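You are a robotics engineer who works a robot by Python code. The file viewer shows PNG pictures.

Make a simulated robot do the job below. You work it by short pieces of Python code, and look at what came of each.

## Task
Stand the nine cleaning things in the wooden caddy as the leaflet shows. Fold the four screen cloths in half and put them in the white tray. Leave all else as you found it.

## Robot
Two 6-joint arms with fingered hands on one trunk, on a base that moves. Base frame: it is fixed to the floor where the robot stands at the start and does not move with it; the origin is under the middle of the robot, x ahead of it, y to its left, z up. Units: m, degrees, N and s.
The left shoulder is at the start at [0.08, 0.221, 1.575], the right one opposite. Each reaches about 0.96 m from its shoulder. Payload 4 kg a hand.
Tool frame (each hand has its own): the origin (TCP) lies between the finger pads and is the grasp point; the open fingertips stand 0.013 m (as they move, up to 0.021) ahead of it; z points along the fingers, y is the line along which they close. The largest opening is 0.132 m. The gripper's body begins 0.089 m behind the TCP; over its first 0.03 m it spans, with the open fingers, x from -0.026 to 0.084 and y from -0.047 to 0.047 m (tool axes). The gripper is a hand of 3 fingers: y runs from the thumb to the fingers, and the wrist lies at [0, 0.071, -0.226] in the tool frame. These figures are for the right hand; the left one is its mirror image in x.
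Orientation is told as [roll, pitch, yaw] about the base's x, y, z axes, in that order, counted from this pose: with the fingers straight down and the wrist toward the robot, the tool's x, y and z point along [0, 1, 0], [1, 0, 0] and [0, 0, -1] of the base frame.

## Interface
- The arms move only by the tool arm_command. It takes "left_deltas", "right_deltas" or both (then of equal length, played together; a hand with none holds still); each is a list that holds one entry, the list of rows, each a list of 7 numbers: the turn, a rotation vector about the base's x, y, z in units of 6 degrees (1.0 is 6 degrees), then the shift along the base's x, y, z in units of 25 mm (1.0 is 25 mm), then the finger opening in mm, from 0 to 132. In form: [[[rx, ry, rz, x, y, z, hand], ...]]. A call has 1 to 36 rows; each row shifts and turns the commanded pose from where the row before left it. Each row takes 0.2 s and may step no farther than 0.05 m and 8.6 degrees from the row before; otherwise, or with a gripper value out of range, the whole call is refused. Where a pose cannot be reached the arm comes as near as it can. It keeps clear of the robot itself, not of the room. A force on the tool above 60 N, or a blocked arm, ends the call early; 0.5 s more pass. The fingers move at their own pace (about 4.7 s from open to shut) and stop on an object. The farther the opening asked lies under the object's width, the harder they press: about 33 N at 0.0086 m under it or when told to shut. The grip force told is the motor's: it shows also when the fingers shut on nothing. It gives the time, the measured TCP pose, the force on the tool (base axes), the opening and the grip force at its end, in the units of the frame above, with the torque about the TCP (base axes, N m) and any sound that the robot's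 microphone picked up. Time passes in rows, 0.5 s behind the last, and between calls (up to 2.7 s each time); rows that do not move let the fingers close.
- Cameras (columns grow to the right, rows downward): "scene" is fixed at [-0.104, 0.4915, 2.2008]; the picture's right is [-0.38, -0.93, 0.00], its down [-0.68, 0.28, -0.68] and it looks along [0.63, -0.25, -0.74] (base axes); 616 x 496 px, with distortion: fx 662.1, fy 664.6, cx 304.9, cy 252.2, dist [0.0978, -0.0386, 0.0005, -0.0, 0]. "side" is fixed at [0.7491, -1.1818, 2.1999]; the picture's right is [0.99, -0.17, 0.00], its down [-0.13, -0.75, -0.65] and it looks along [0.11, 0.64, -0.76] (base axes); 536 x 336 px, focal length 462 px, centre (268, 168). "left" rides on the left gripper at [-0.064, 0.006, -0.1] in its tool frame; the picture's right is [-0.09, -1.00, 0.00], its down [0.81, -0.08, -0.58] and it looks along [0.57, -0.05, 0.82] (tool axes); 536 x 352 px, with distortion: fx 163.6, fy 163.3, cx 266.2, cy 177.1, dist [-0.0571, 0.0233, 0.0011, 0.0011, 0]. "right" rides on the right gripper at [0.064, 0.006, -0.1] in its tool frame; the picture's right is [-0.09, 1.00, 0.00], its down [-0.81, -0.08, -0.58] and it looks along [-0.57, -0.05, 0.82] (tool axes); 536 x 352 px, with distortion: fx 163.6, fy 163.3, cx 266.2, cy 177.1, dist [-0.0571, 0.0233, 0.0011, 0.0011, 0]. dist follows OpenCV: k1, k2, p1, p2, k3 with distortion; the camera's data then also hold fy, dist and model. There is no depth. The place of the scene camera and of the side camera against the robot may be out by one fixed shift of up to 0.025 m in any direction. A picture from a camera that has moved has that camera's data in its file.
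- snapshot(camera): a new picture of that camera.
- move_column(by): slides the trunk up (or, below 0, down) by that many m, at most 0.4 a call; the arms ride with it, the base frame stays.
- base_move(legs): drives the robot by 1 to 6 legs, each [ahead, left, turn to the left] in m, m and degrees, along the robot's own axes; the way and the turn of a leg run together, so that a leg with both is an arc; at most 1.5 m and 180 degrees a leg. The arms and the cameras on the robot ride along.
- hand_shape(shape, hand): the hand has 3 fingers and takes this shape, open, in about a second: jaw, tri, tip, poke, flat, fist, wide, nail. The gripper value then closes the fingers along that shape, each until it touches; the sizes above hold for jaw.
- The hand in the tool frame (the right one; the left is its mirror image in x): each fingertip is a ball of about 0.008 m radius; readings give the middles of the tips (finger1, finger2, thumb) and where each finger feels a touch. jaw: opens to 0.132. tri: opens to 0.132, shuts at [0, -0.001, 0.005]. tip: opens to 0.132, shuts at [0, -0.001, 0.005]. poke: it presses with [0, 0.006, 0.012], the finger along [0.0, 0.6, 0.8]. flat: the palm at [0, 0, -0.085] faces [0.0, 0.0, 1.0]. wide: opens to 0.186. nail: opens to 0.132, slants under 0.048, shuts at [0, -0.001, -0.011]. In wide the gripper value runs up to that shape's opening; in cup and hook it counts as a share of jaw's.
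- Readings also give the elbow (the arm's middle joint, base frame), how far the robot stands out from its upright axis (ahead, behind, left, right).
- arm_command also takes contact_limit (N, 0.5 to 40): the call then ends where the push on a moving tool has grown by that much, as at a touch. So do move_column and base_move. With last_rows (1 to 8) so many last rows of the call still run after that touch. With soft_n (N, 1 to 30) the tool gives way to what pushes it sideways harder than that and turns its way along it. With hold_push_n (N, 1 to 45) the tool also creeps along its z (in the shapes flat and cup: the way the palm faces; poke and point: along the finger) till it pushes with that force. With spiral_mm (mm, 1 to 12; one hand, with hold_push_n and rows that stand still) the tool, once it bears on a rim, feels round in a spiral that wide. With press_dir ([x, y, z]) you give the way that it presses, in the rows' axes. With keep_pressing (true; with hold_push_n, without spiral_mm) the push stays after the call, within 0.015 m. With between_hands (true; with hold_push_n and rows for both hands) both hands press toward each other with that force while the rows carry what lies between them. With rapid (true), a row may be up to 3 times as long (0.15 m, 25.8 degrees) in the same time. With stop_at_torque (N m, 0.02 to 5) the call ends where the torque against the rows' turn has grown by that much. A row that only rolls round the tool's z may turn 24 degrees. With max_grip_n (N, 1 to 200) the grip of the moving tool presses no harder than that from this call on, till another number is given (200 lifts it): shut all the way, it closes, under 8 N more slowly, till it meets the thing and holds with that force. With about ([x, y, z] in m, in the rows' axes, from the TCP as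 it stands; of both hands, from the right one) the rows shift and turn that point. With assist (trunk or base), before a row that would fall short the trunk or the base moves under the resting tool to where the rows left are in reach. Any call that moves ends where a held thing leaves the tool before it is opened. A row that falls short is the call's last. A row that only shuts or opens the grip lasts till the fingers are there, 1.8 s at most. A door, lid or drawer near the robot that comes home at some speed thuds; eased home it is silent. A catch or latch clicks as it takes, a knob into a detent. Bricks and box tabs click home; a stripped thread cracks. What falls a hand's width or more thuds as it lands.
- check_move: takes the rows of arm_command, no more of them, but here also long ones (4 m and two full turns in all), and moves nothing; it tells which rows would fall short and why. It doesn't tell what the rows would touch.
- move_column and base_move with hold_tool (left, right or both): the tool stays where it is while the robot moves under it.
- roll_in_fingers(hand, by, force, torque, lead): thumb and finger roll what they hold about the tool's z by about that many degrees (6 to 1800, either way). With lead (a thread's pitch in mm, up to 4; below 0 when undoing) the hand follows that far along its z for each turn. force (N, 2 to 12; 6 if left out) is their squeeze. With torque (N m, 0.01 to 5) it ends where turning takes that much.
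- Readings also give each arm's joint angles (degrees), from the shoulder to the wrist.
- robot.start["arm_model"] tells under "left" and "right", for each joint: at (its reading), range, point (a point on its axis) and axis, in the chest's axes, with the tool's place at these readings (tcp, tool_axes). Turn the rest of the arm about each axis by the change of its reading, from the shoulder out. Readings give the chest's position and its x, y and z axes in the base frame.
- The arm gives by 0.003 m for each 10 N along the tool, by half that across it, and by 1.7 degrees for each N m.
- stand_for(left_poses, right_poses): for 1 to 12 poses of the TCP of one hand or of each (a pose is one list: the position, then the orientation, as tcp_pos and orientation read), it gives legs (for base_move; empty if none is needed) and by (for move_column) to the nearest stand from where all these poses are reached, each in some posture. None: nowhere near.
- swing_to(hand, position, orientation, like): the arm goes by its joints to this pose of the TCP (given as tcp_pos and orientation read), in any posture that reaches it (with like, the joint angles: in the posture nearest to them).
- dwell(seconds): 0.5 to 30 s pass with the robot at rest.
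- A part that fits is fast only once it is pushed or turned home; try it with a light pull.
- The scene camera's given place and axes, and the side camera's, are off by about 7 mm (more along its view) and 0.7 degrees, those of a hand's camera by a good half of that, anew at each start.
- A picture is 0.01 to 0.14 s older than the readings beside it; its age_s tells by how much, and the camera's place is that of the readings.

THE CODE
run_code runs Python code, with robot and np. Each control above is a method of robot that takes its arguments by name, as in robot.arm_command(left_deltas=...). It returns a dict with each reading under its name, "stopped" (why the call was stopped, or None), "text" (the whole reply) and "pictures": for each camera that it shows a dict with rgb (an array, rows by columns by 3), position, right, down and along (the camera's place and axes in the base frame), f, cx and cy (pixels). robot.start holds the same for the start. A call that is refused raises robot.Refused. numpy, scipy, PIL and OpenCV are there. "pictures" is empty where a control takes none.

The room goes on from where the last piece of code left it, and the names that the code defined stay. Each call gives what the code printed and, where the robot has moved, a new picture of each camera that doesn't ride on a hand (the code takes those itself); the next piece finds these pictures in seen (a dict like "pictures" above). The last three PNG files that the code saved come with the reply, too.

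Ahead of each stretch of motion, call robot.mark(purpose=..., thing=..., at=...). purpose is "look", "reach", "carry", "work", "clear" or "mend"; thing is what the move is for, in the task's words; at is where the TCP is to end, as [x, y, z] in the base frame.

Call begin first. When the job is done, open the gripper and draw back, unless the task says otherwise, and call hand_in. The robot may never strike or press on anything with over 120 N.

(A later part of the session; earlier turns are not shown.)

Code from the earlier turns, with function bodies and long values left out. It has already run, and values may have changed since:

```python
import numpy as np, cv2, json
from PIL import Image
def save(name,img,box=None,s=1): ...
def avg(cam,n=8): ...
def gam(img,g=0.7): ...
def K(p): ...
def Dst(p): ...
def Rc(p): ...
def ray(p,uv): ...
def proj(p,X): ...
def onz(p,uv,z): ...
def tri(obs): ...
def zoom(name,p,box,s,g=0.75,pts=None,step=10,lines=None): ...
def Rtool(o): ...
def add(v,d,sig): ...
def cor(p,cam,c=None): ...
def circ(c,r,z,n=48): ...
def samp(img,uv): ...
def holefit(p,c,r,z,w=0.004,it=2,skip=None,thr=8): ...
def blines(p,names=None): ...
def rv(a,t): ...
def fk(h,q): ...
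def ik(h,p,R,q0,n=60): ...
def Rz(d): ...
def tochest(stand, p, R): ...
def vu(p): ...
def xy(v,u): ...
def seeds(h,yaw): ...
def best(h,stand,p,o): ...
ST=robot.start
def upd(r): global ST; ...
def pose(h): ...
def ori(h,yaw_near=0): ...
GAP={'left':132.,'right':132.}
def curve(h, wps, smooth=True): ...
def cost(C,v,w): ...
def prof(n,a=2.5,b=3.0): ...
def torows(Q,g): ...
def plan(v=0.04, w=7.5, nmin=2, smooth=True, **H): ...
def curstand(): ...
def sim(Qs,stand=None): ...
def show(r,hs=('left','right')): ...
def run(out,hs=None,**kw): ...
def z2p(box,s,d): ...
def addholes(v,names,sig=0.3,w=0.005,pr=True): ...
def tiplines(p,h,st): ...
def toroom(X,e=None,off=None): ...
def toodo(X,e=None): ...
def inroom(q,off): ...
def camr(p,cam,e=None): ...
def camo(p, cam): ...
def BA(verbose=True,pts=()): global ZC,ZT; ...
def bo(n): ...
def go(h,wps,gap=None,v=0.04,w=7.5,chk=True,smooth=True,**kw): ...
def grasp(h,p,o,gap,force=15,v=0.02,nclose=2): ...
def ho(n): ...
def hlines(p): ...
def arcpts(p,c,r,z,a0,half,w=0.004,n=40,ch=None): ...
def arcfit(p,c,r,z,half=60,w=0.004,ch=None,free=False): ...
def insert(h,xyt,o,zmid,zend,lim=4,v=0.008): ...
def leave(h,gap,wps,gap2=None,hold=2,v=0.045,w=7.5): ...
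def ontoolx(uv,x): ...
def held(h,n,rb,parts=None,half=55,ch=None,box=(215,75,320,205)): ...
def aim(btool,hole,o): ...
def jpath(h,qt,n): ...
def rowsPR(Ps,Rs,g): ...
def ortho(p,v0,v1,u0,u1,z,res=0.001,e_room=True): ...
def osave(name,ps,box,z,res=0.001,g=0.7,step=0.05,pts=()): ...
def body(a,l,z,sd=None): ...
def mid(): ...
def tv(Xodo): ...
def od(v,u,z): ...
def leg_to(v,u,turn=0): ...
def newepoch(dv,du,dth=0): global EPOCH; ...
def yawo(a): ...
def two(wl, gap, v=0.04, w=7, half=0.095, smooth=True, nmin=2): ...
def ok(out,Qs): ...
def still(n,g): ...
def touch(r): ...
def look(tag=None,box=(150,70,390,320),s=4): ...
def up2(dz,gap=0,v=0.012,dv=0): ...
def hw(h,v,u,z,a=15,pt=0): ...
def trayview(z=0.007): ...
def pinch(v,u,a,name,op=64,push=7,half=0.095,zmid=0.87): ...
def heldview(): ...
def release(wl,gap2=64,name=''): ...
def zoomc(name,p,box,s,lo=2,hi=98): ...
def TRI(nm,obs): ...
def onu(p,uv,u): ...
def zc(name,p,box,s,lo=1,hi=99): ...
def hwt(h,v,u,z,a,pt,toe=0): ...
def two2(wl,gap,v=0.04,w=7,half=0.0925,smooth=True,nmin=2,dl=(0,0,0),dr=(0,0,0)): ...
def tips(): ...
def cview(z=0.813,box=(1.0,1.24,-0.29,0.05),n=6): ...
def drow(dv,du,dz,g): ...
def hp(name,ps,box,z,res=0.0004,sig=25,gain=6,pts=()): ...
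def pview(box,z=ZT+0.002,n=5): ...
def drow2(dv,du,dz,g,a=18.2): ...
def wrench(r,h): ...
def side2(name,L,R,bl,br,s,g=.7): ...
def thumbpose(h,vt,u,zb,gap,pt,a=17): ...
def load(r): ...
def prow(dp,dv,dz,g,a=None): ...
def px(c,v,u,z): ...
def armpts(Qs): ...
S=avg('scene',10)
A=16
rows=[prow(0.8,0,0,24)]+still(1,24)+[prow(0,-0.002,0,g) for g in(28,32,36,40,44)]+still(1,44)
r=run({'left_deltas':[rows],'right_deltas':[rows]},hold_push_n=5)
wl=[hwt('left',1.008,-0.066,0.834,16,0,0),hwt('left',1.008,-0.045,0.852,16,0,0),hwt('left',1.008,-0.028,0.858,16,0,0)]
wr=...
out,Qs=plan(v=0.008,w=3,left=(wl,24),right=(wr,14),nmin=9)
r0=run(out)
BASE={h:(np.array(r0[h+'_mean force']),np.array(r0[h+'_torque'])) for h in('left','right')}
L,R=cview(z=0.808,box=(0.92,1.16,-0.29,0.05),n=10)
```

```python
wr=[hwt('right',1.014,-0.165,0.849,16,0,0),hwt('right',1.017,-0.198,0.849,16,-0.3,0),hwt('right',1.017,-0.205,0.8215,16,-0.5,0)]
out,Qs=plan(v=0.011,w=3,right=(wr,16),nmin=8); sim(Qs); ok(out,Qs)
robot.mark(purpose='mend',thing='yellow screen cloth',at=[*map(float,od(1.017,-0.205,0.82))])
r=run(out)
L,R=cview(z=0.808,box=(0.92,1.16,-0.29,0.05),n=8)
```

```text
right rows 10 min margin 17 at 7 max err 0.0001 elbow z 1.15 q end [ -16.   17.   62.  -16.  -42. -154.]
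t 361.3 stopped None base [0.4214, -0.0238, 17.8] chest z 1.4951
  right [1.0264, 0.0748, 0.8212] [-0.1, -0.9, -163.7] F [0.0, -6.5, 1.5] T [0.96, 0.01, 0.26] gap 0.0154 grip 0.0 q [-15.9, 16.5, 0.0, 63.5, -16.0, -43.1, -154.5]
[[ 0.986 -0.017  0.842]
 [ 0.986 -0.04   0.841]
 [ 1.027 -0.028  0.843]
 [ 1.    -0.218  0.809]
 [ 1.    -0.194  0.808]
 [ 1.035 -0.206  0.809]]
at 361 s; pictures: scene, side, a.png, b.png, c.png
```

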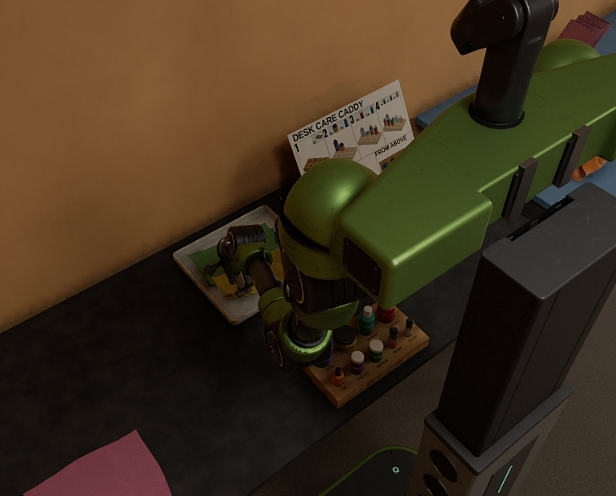

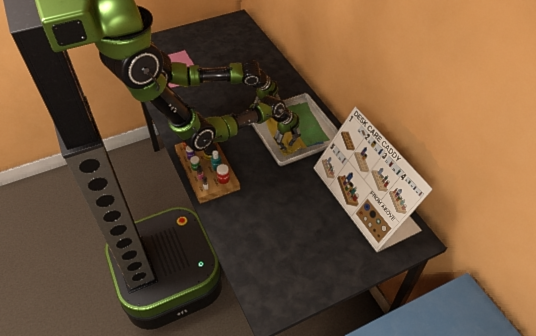

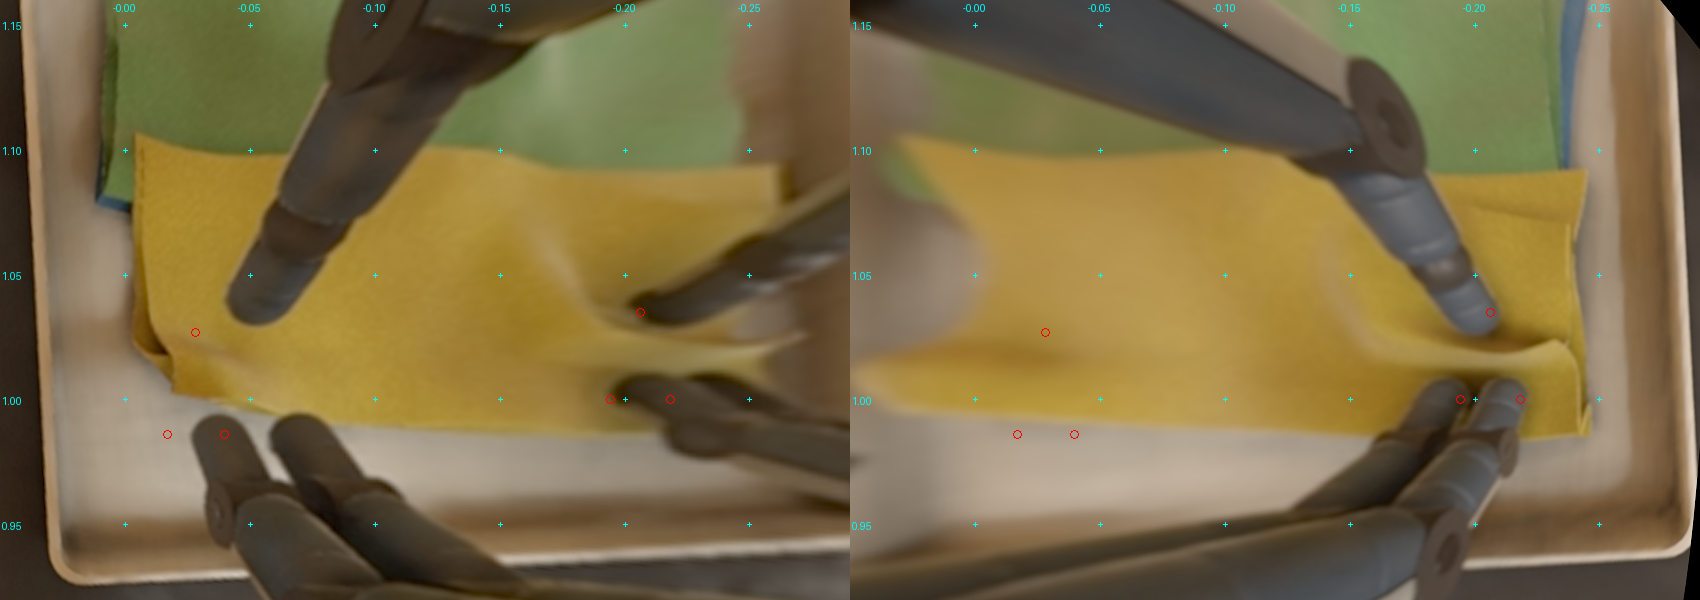

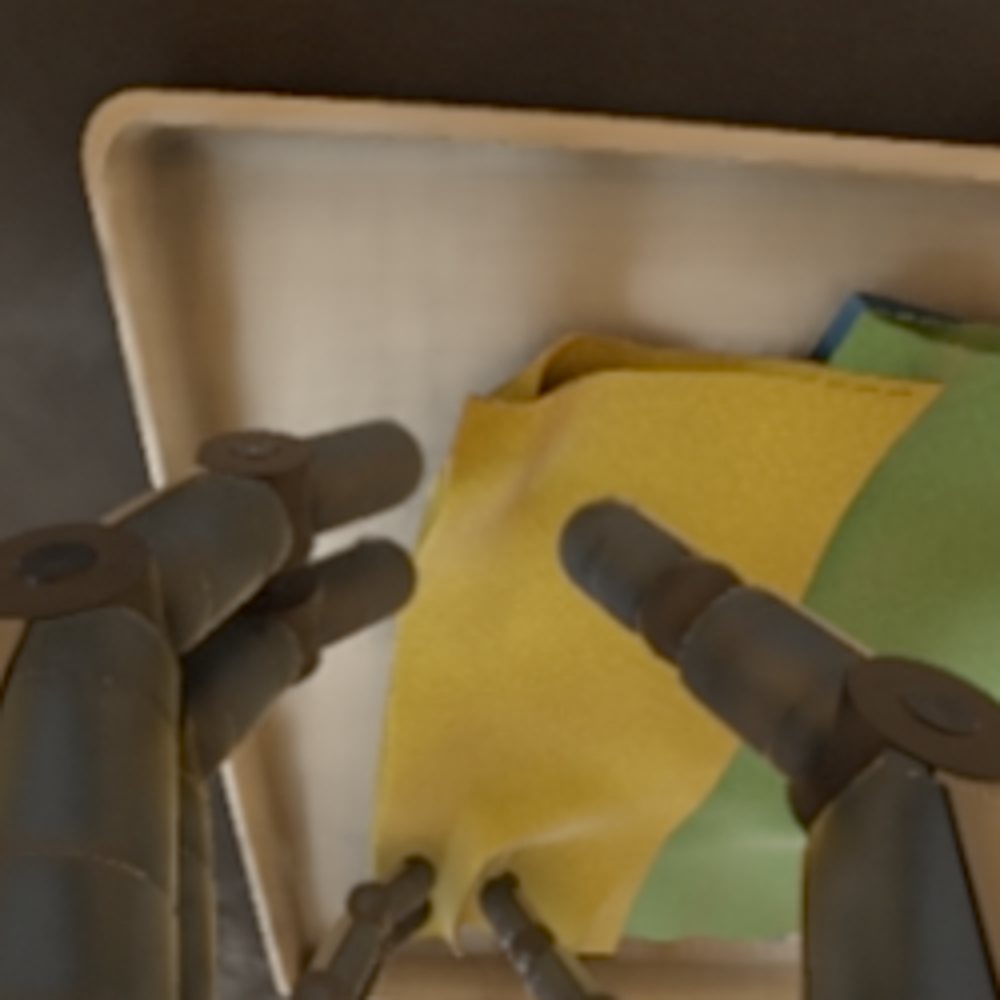

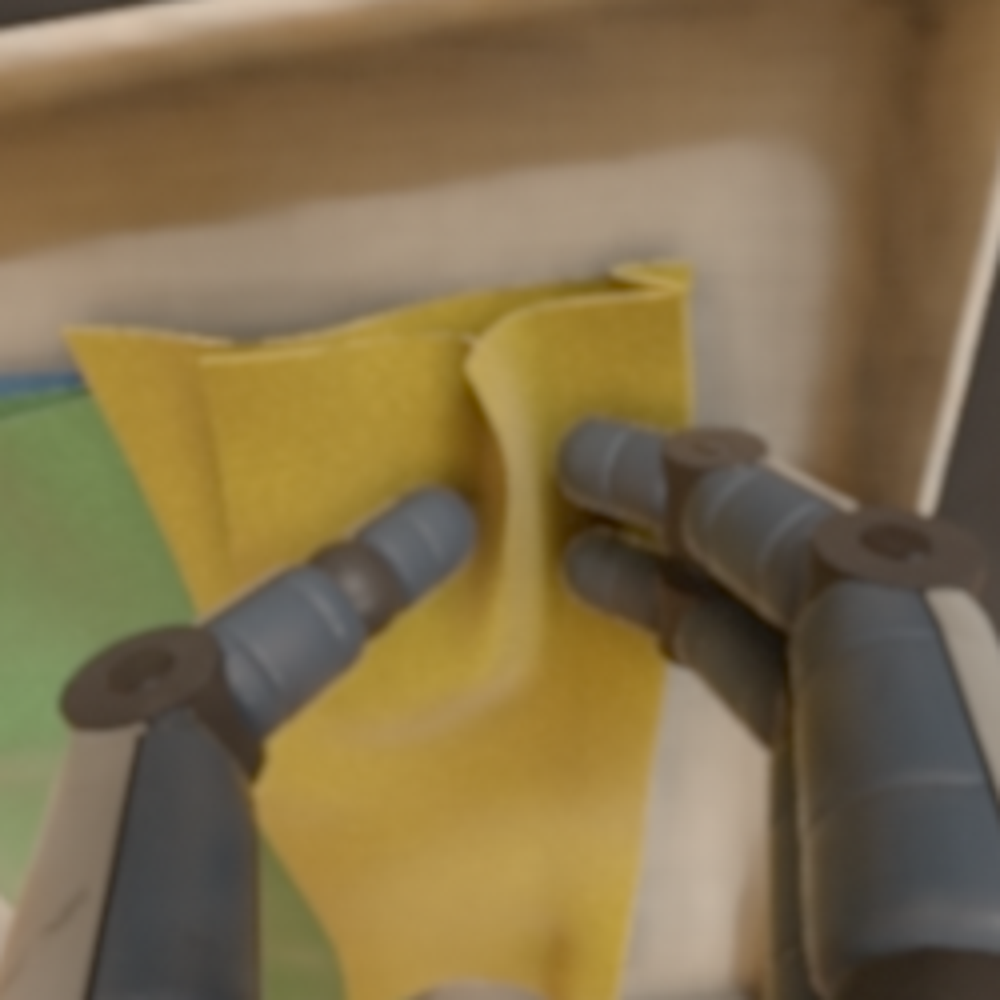

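```python
wl=[thumbpose('left',1.045,-0.030,0.848,40,-3,16),thumbpose('left',1.073,-0.036,0.838,40,-7,16),thumbpose('left',1.079,-0.038,0.8135,40,-7,16)]
wr=[hwt('right',1.017,-0.205,0.848,16,-1,0),thumbpose('right',1.054,-0.210,0.838,40,-7,16),thumbpose('right',1.060,-0.212,0.8115,40,-7,16)]
out,Qs=plan(v=0.010,w=3,left=(wl,40),right=(wr,40),nmin=10); sim(Qs); ok(out,Qs)
for i,rw in enumerate(out['right_deltas'][0]):
    if i<6 and Qs['right'][i,2]<0.842: rw[6]=16.
n=4
out['left_deltas'][0]+=still(1,40)+[drow(0.008/n,0.001/n,0,40)]*n+still(1,40)
out['right_deltas'][0]+=still(1,40)+[drow(0.020/n,-0.002/n,0.0012/n,40)]*n+still(1,40)
robot.mark(purpose='mend',thing='yellow screen cloth',at=[*map(float,od(1.07,-0.125,0.828))])
r=run(out)
L,R=cview(z=0.812,box=(0.94,1.22,-0.29,0.05),n=8)
```

```text
left rows 10 min margin 11 at 5 max err 0.0001 elbow z 1.14 q end [ -16.   31.   42.  -11.  -42. -159.]
right rows 10 min margin 12 at 6 max err 0.0001 elbow z 1.15 q end [ -14.   24.   54.  -11.  -46. -159.]
t 365.0 stopped None base [0.4214, -0.0238, 17.8] chest z 1.4951
  left [1.0229, 0.2491, 0.8295] [-0.2, -7.3, -163.7] F [-0.2, 0.2, 0.2] T [-0.04, -0.06, -0.03] gap 0.0394 grip 0.1 q [-15.4, 32.3, 0.0, 41.1, -11.6, -41.9, -159.7]
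  right [1.0625, 0.0767, 0.828] [0.1, -6.7, -163.7] F [-0.9, -6.7, 1.6] T [0.98, -0.11, 0.14] gap 0.0398 grip 0.1 q [-13.3, 26.6, 0.0, 50.3, -11.7, -44.9, -159.4]
[[ 1.031 -0.025  0.82 ]
 [ 1.032 -0.05   0.819]
 [ 1.088 -0.037  0.815]
 [ 1.024 -0.227  0.818]
 [ 1.023 -0.202  0.818]
 [ 1.081 -0.213  0.812]]
at 365 s; pictures: scene, side, a.png, b.png, c.png
```

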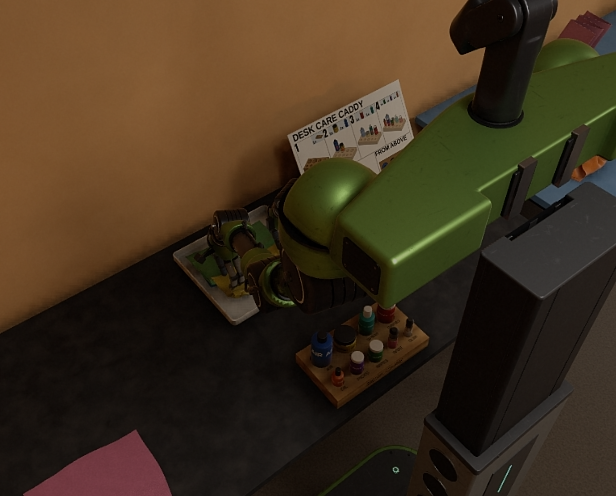

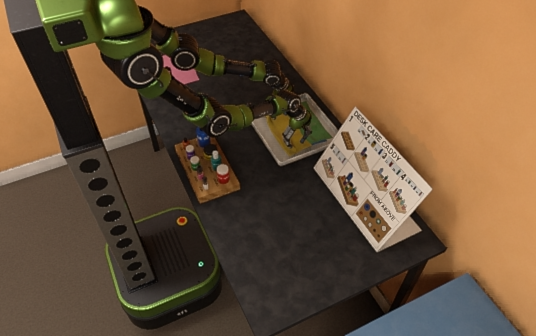

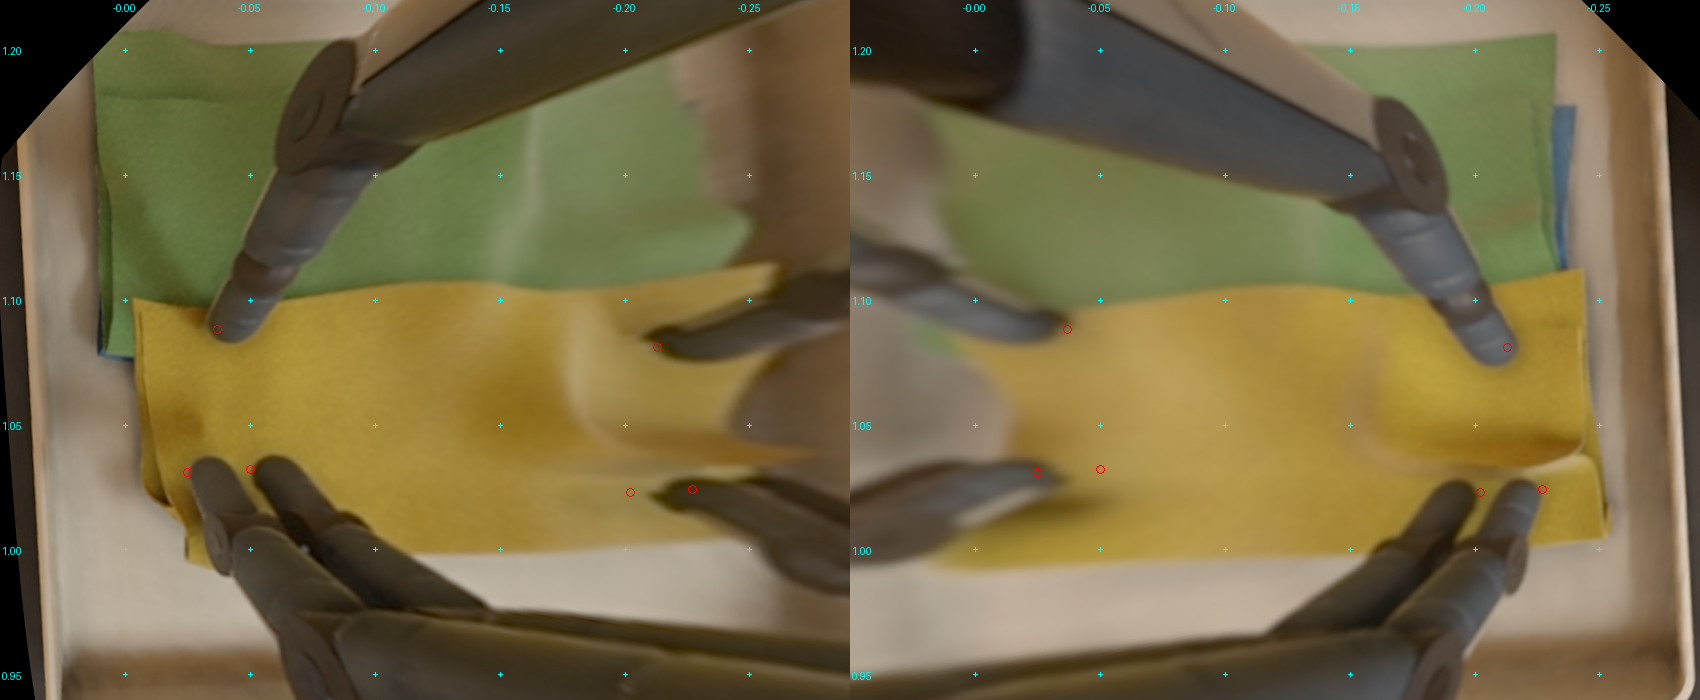

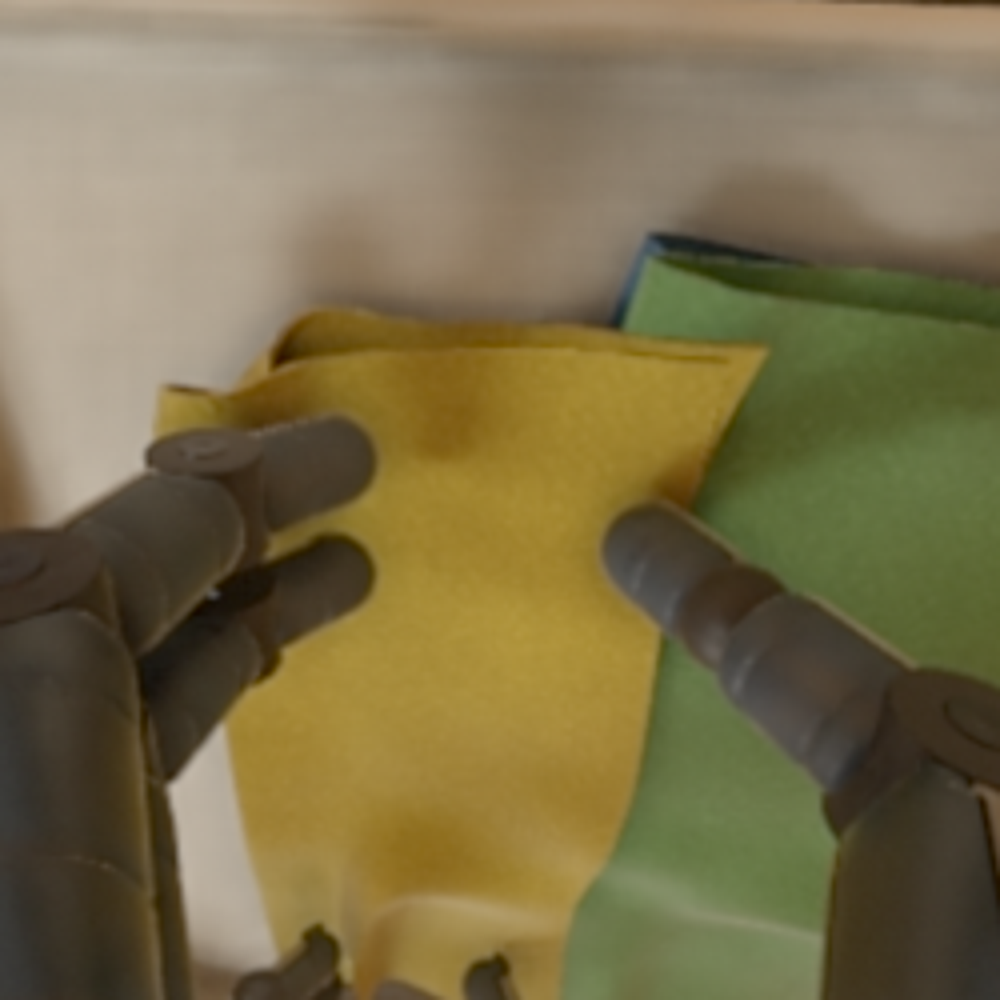

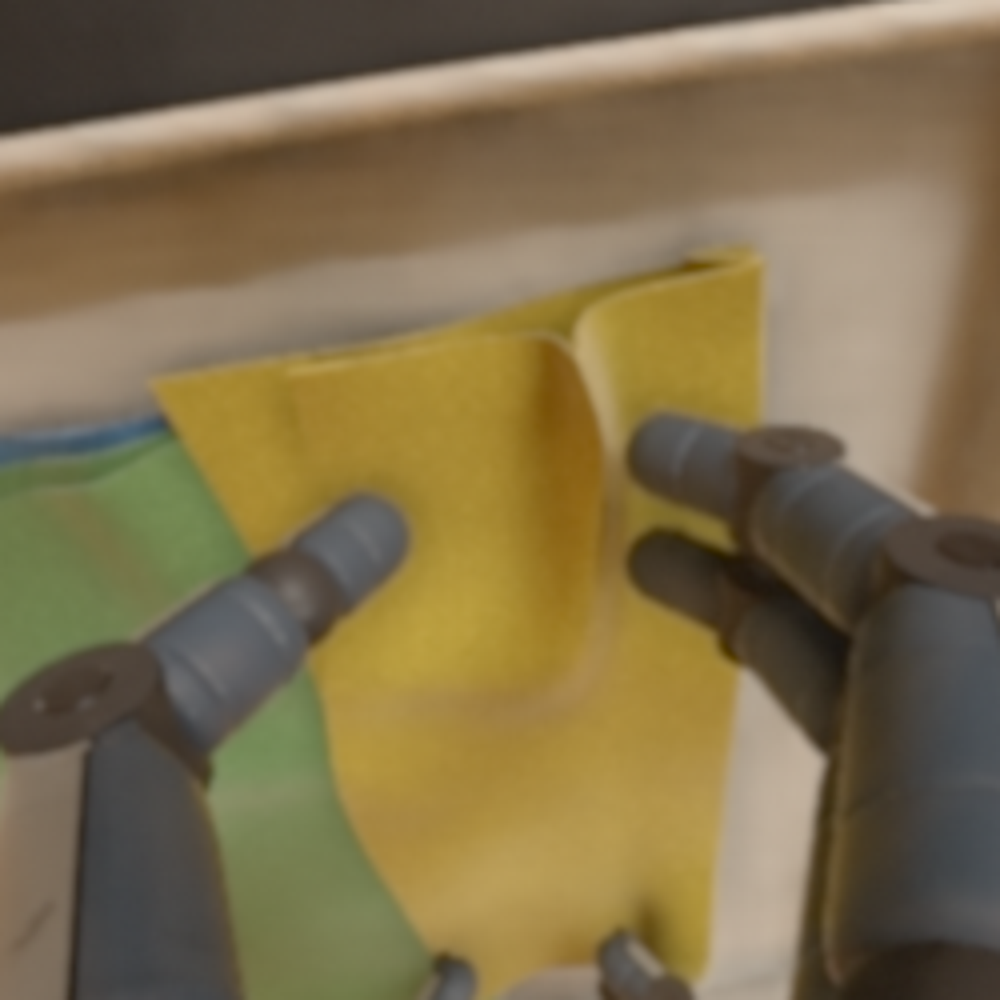

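```python
L=avg('left',20); R=avg('right',20); S=avg('scene',12); D=avg('side',12)
hp('a.png',[camr(L,'left'),camr(R,'right')],(1.06,1.24,-0.27,0.04),0.810,res=0.0003,gain=7,sig=12)
hp('b.png',[camr(L,'left'),camr(R,'right')],(0.96,1.13,-0.27,0.04),0.810,res=0.0003,gain=4,sig=12)
zoom('c.png',D,(250,85,340,170),11,step=0)
for c,nm in((camr(L,'left'),'L'),(camr(R,'right'),'R')): print(nm,vu(c['position']),c['position'][2])
```

```text
L [1.06420985 0.01929517] 0.9251923432130565
R [ 1.05873754 -0.27148175] 0.9305436401550319
at 365 s; pictures: a.png, b.png, c.png
```

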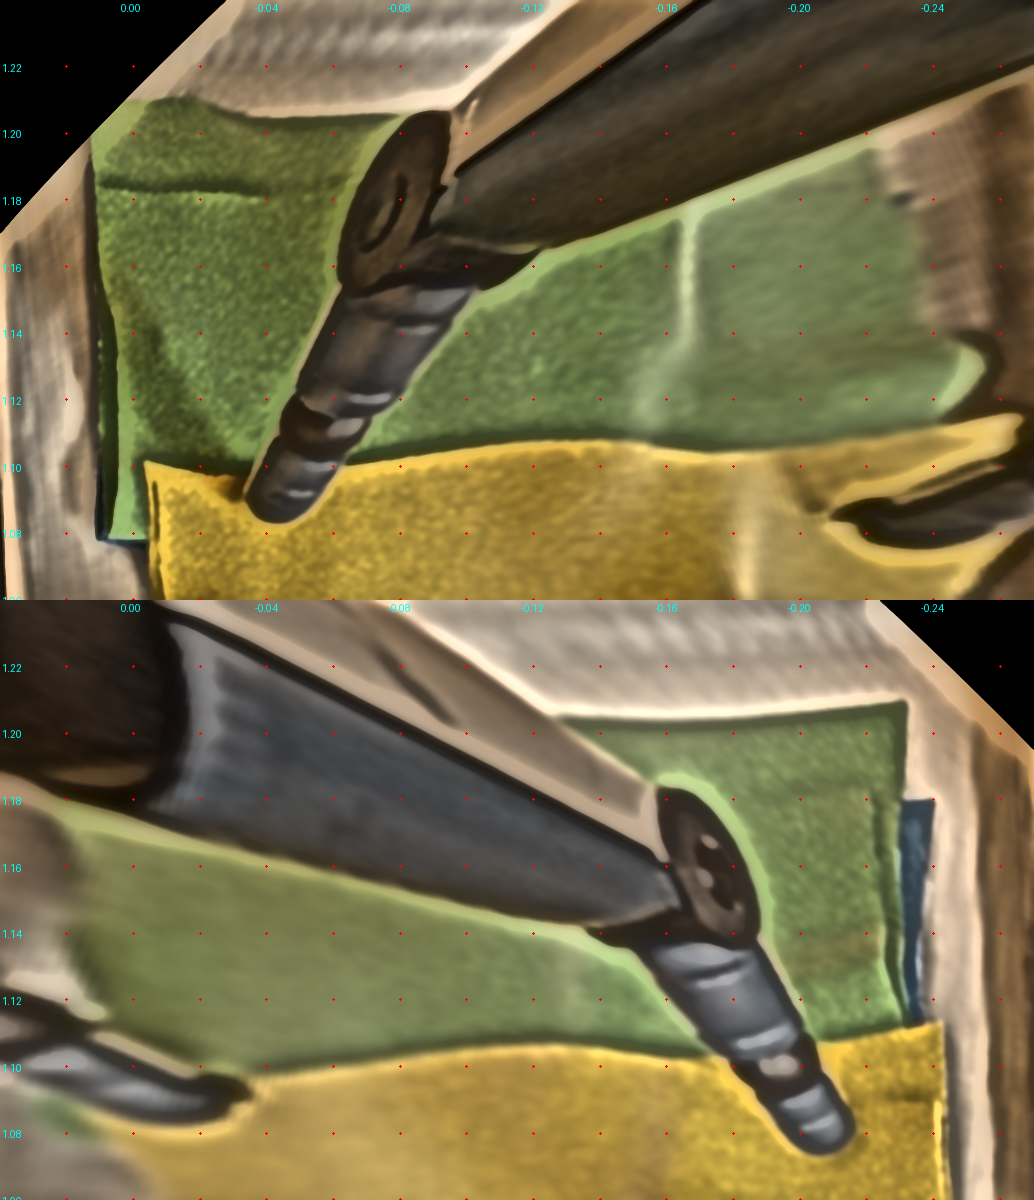

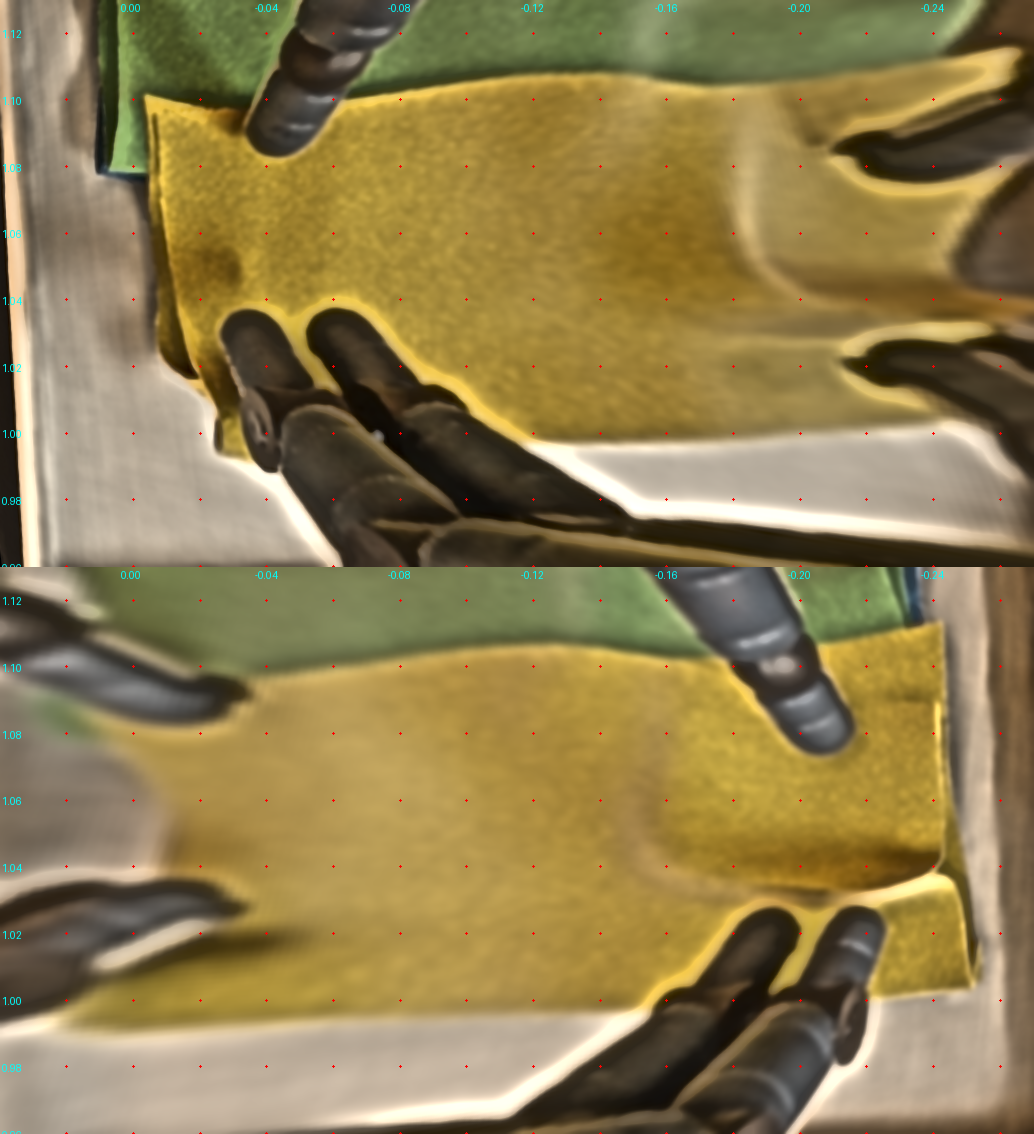

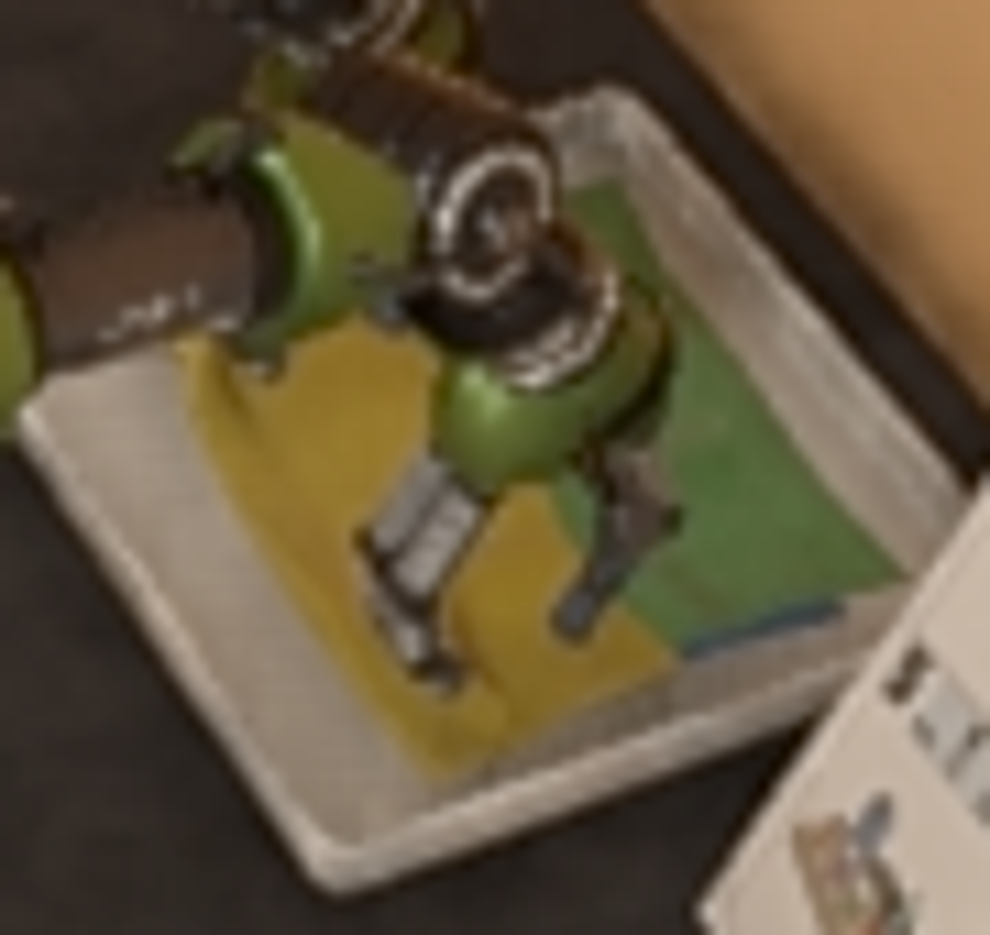

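```python
import inspect
print(tips())
```

```text
[[ 1.031 -0.025  0.82 ]
 [ 1.032 -0.05   0.819]
 [ 1.088 -0.037  0.815]
 [ 1.024 -0.227  0.818]
 [ 1.023 -0.202  0.818]
 [ 1.081 -0.213  0.812]]
at 365 s; pictures: none, as the robot has not moved
```

```python
L=avg('left',5); R=avg('right',5); S=avg('scene',8); D=avg('side',8)
osave('a.png',[camr(S,'scene'),camr(D,'side')],(0.92,1.26,-0.30,0.06),0.811,res=0.0005,g=0.6)
side2('b.png',L,R,(130,40,400,300),(136,40,406,300),3)
Image.fromarray(np.vstack([gam(S['f32'],.75)])).resize((1232,992),Image.BICUBIC).save('c.png')
```

```text
at 365 s; pictures: a.png, b.png, c.png
```

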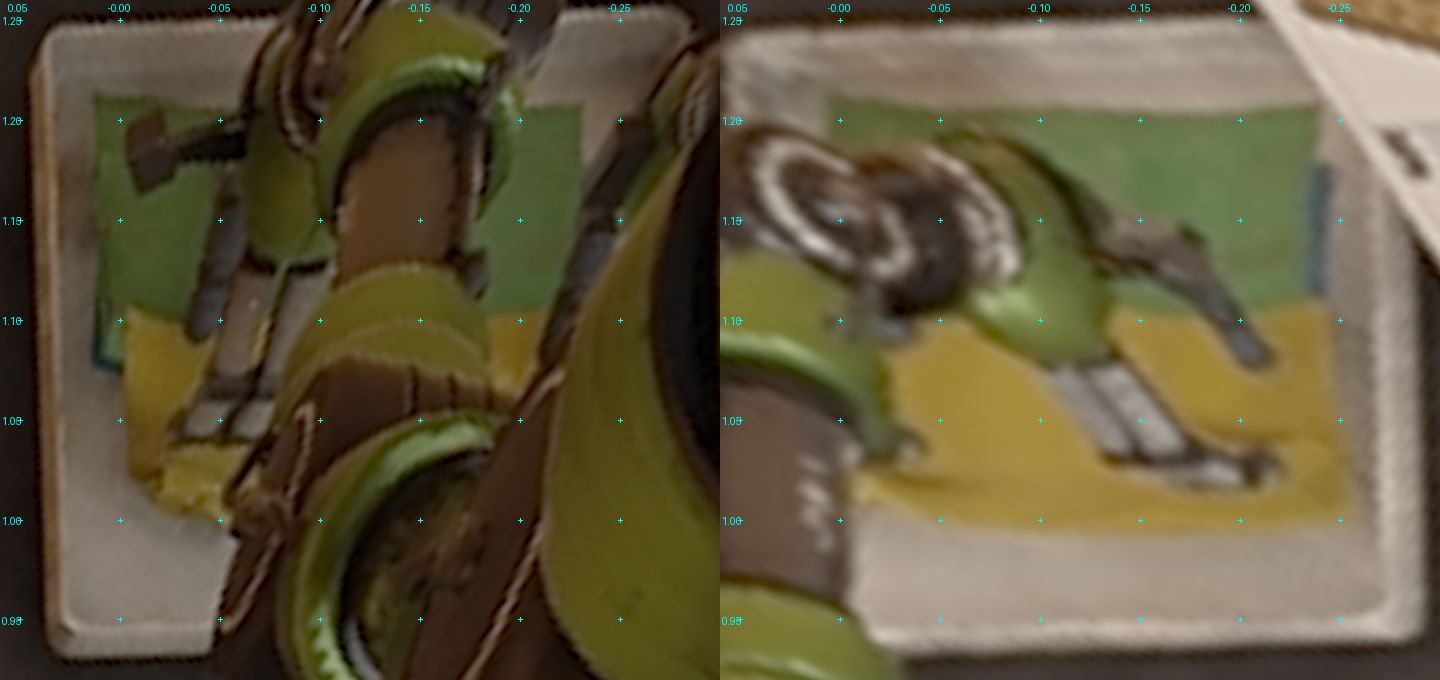

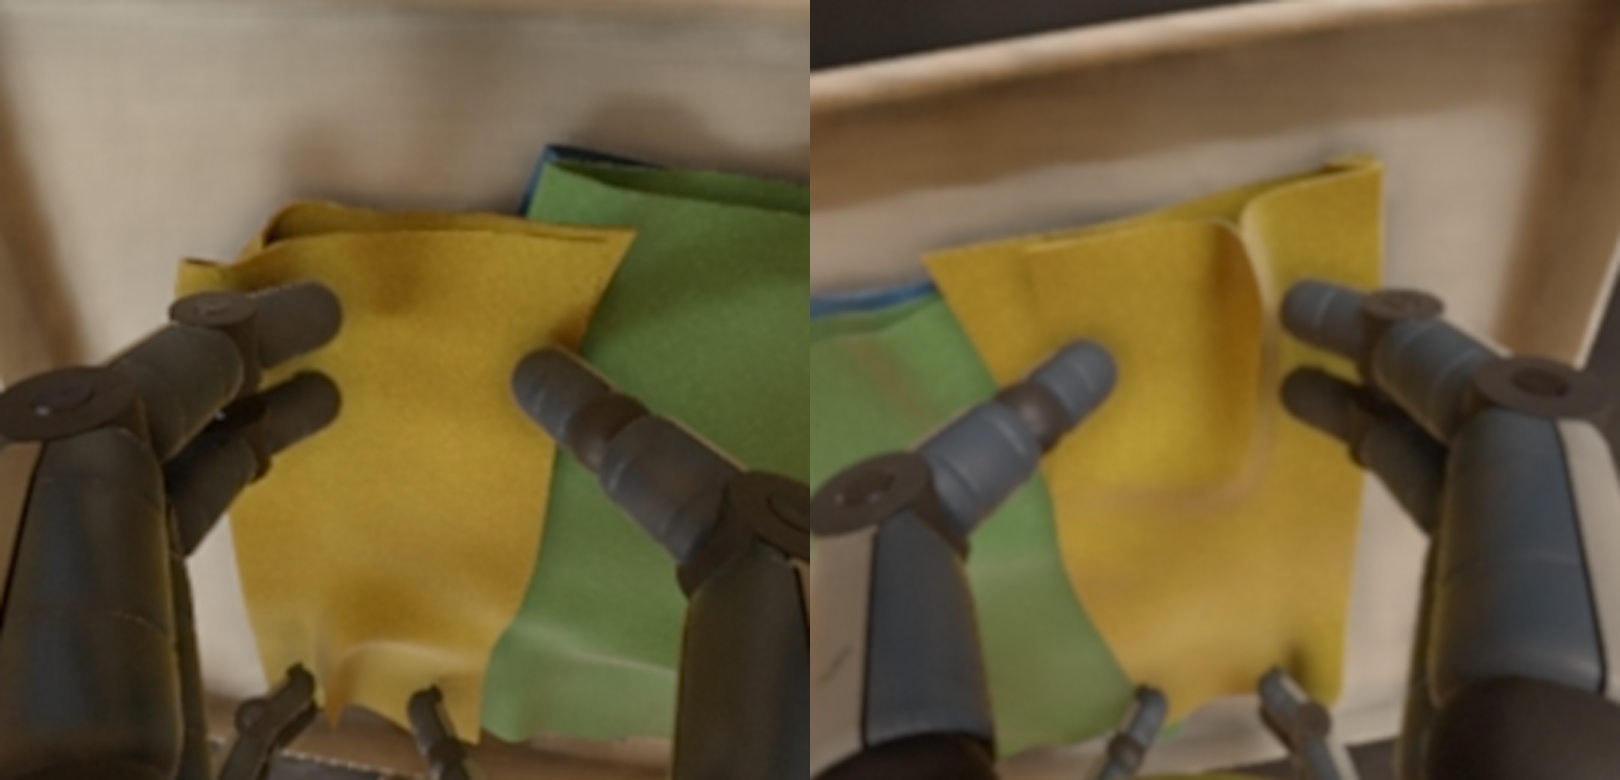

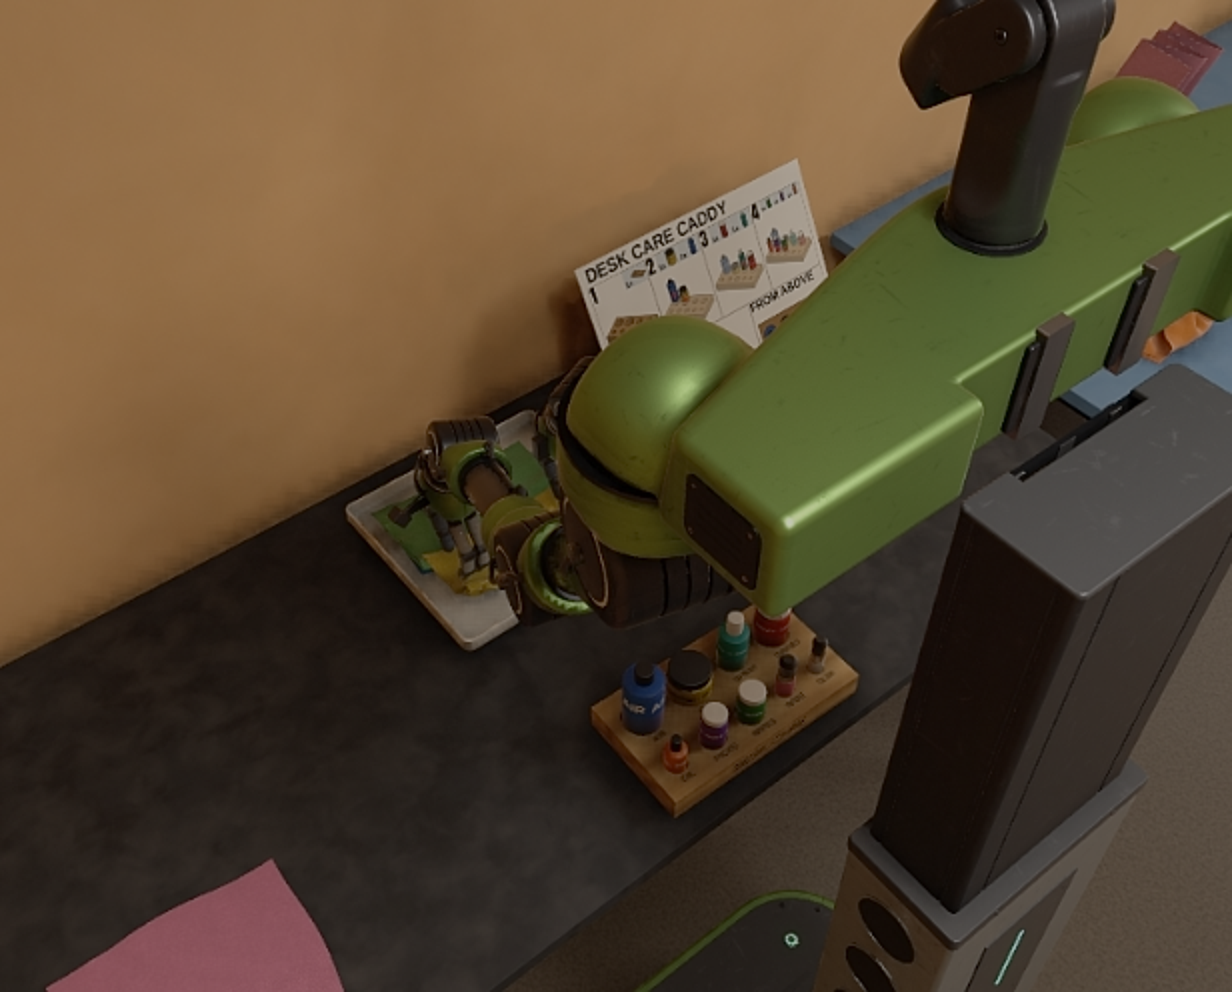

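```python
L=avg('left',12); R=avg('right',12)
zc('a.png',L,(180,85,350,150),9)
zc('b.png',R,(165,75,335,140),9)
osave('c.png',[camr(L,'left'),camr(R,'right')],(0.96,1.14,-0.29,0.05),0.809,res=0.0004,g=0.6,pts=tips()[:,:2],step=0.02)
```

```text
at 365 s; pictures: a.png, b.png, c.png
```

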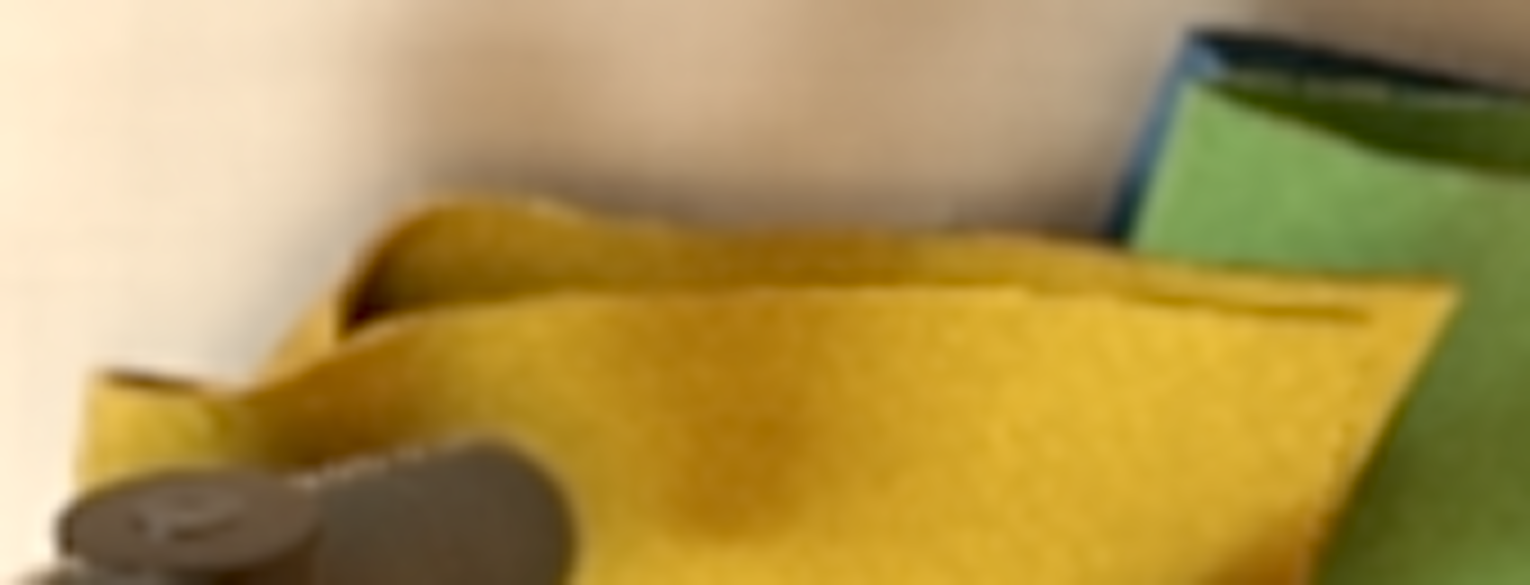

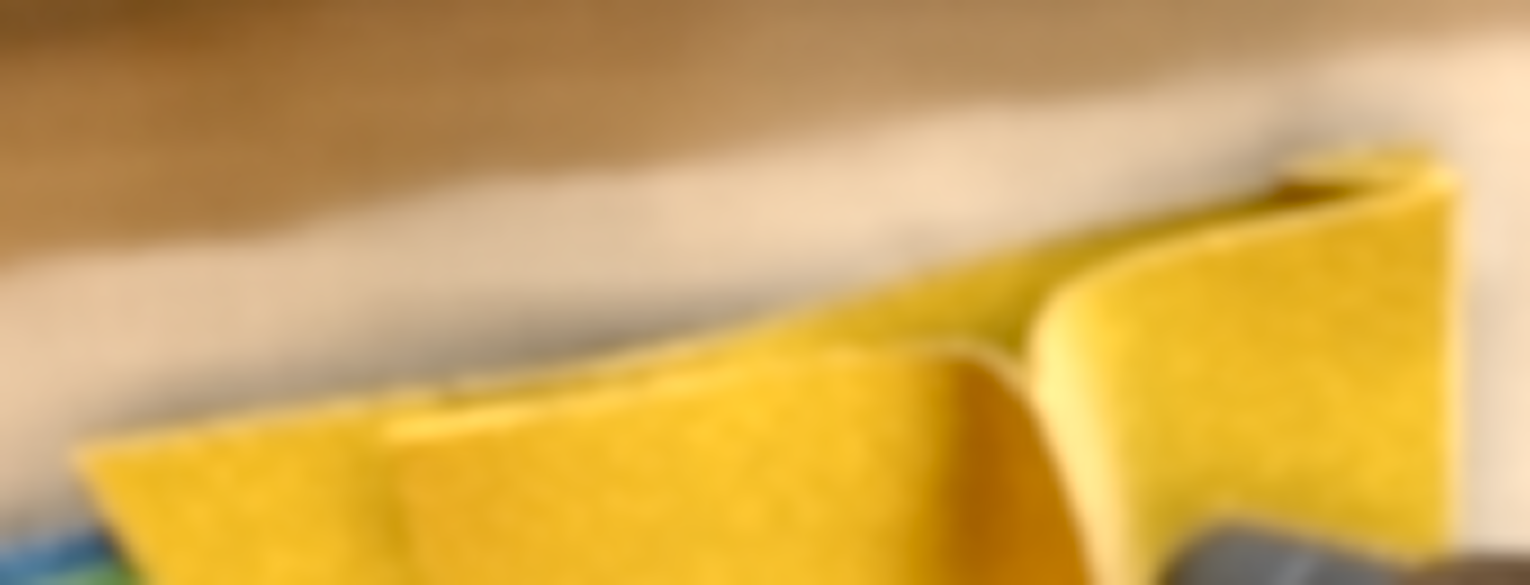

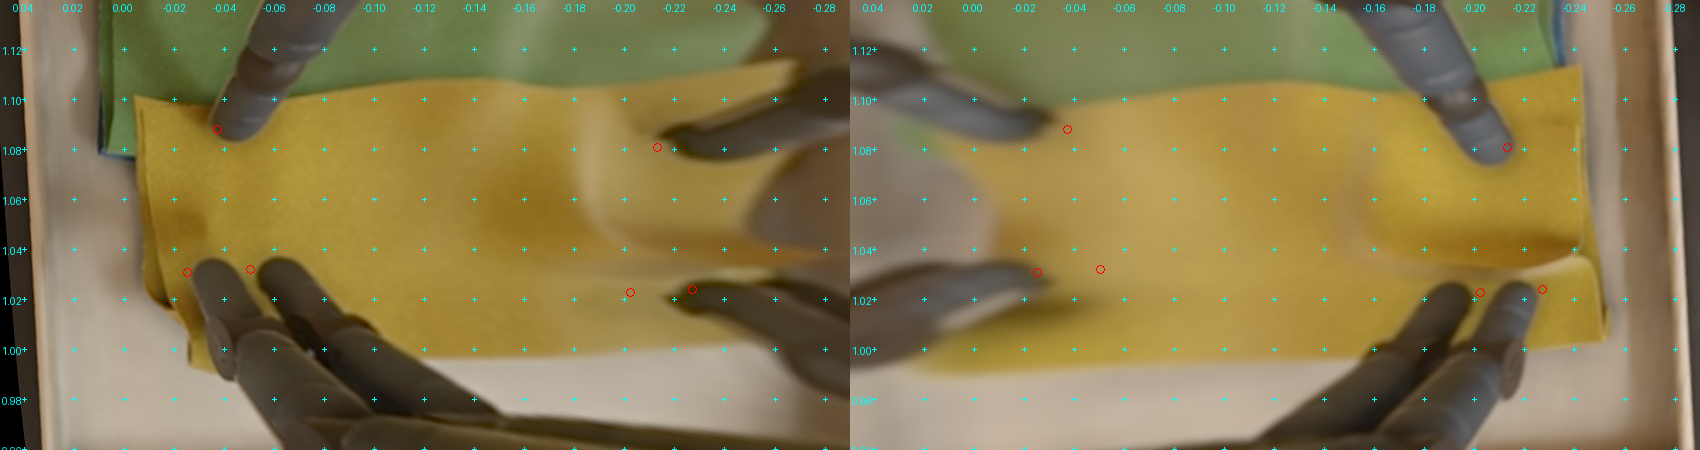

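```python
r=upd(robot.dwell(seconds=0.5)); print(r['text'][:1500]); print(BASE); load(r)
for h in('left','right'):
    p,Rm=pose(h); print(h,tv(p).round(4),np.array(ST[h+'_fingertips']).round(4))
print(A, GAP)
```

```text
time_s: 365.5
left_tcp_pos: [1.0227, 0.2491, 0.8293]
left_orientation: [-0.2, -7.3, -163.7]
left_contact_force: [-0.2, 0.3, -0.1]
left_mean force: [-0.09, 0.2, -0.12]
left_torque: [-0.06, -0.05, -0.03]
left_finger_gap: 0.0394
left_gripper_force: 0.1
left_shape: jaw
left_fingertips: [[-0.012, 0.0284, 0.0047], [0.0125, 0.028, 0.0062], [0.0001, -0.0288, 0.0033]]
left_joint angles: [-15.4, 32.3, 0.0, 41.0, -11.6, -41.9, -159.7]
left_elbow: [0.663, 0.223, 1.199]
right_tcp_pos: [1.0625, 0.0766, 0.8279]
right_orientation: [0.2, -6.7, -163.7]
right_contact_force: [-1.1, -6.8, 1.9]
right_mean force: [-0.9, -6.63, 1.83]
right_torque: [0.98, -0.15, 0.15]
right_finger_gap: 0.0398
right_gripper_force: 0.1
right_shape: jaw
right_fingertips: [[0.0126, 0.0277, 0.0049], [-0.0126, 0.0283, 0.0056], [-0.0005, -0.0295, 0.0047]]
right_joint angles: [-13.3, 26.6, 0.0, 50.3, -11.7, -44.9, -159.4]
right_elbow: [0.739, -0.103, 1.177]
trunk travel left (down, up): [-0.748, 0.092]
robot x, y, heading: [0.4214, -0.0238, 17.8]
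stands out: [0.73, 0.29, 0.31, 0.31]
chest position: [0.4269, -0.02, 1.4951]
chest axes: [[0.9524, 0.3049, -0.0032], [-0.3049, 0.9524, 0.0001], [0.0031, 0.0009, 1.0]]
{'left': (array([ 0.06, -0.45, -0.26]), array([0.11, 0.04, 0.  ])), 'right': (array([-0.05, -6.8 ,  1.8 ]), array([1.01, 0.04, 0.27]))}
left N thumb 0.8 fingers -0.6  Fv -0.0  tips y [ 0.0284  0.028  -0.0288] z [0.0047 0.0062 0.0033]
right N thumb 3.3 fingers -3.2  Fv -1.0  tips y [ 0.0277  0.0283 -0.0295] z [0.0049 0.0056 0.0047]
left [ 1.0598 -0.037 ] [[-0.012   0.0284  0.0047]
 [ 0.0125  0.028   0.0062]
 [ 0.0001 -0.0288  0.0033]]
right [ 1.0523 -0.2139] [[ 0.0126  0.0277  0.0049]
 [-0.0126  0.0283  0.0056]
 [-0.0005 -0.0295  0.0047]]
16 {'left': 40.0, 'right': 40.0}
at 365 s; pictures: scene, side
```

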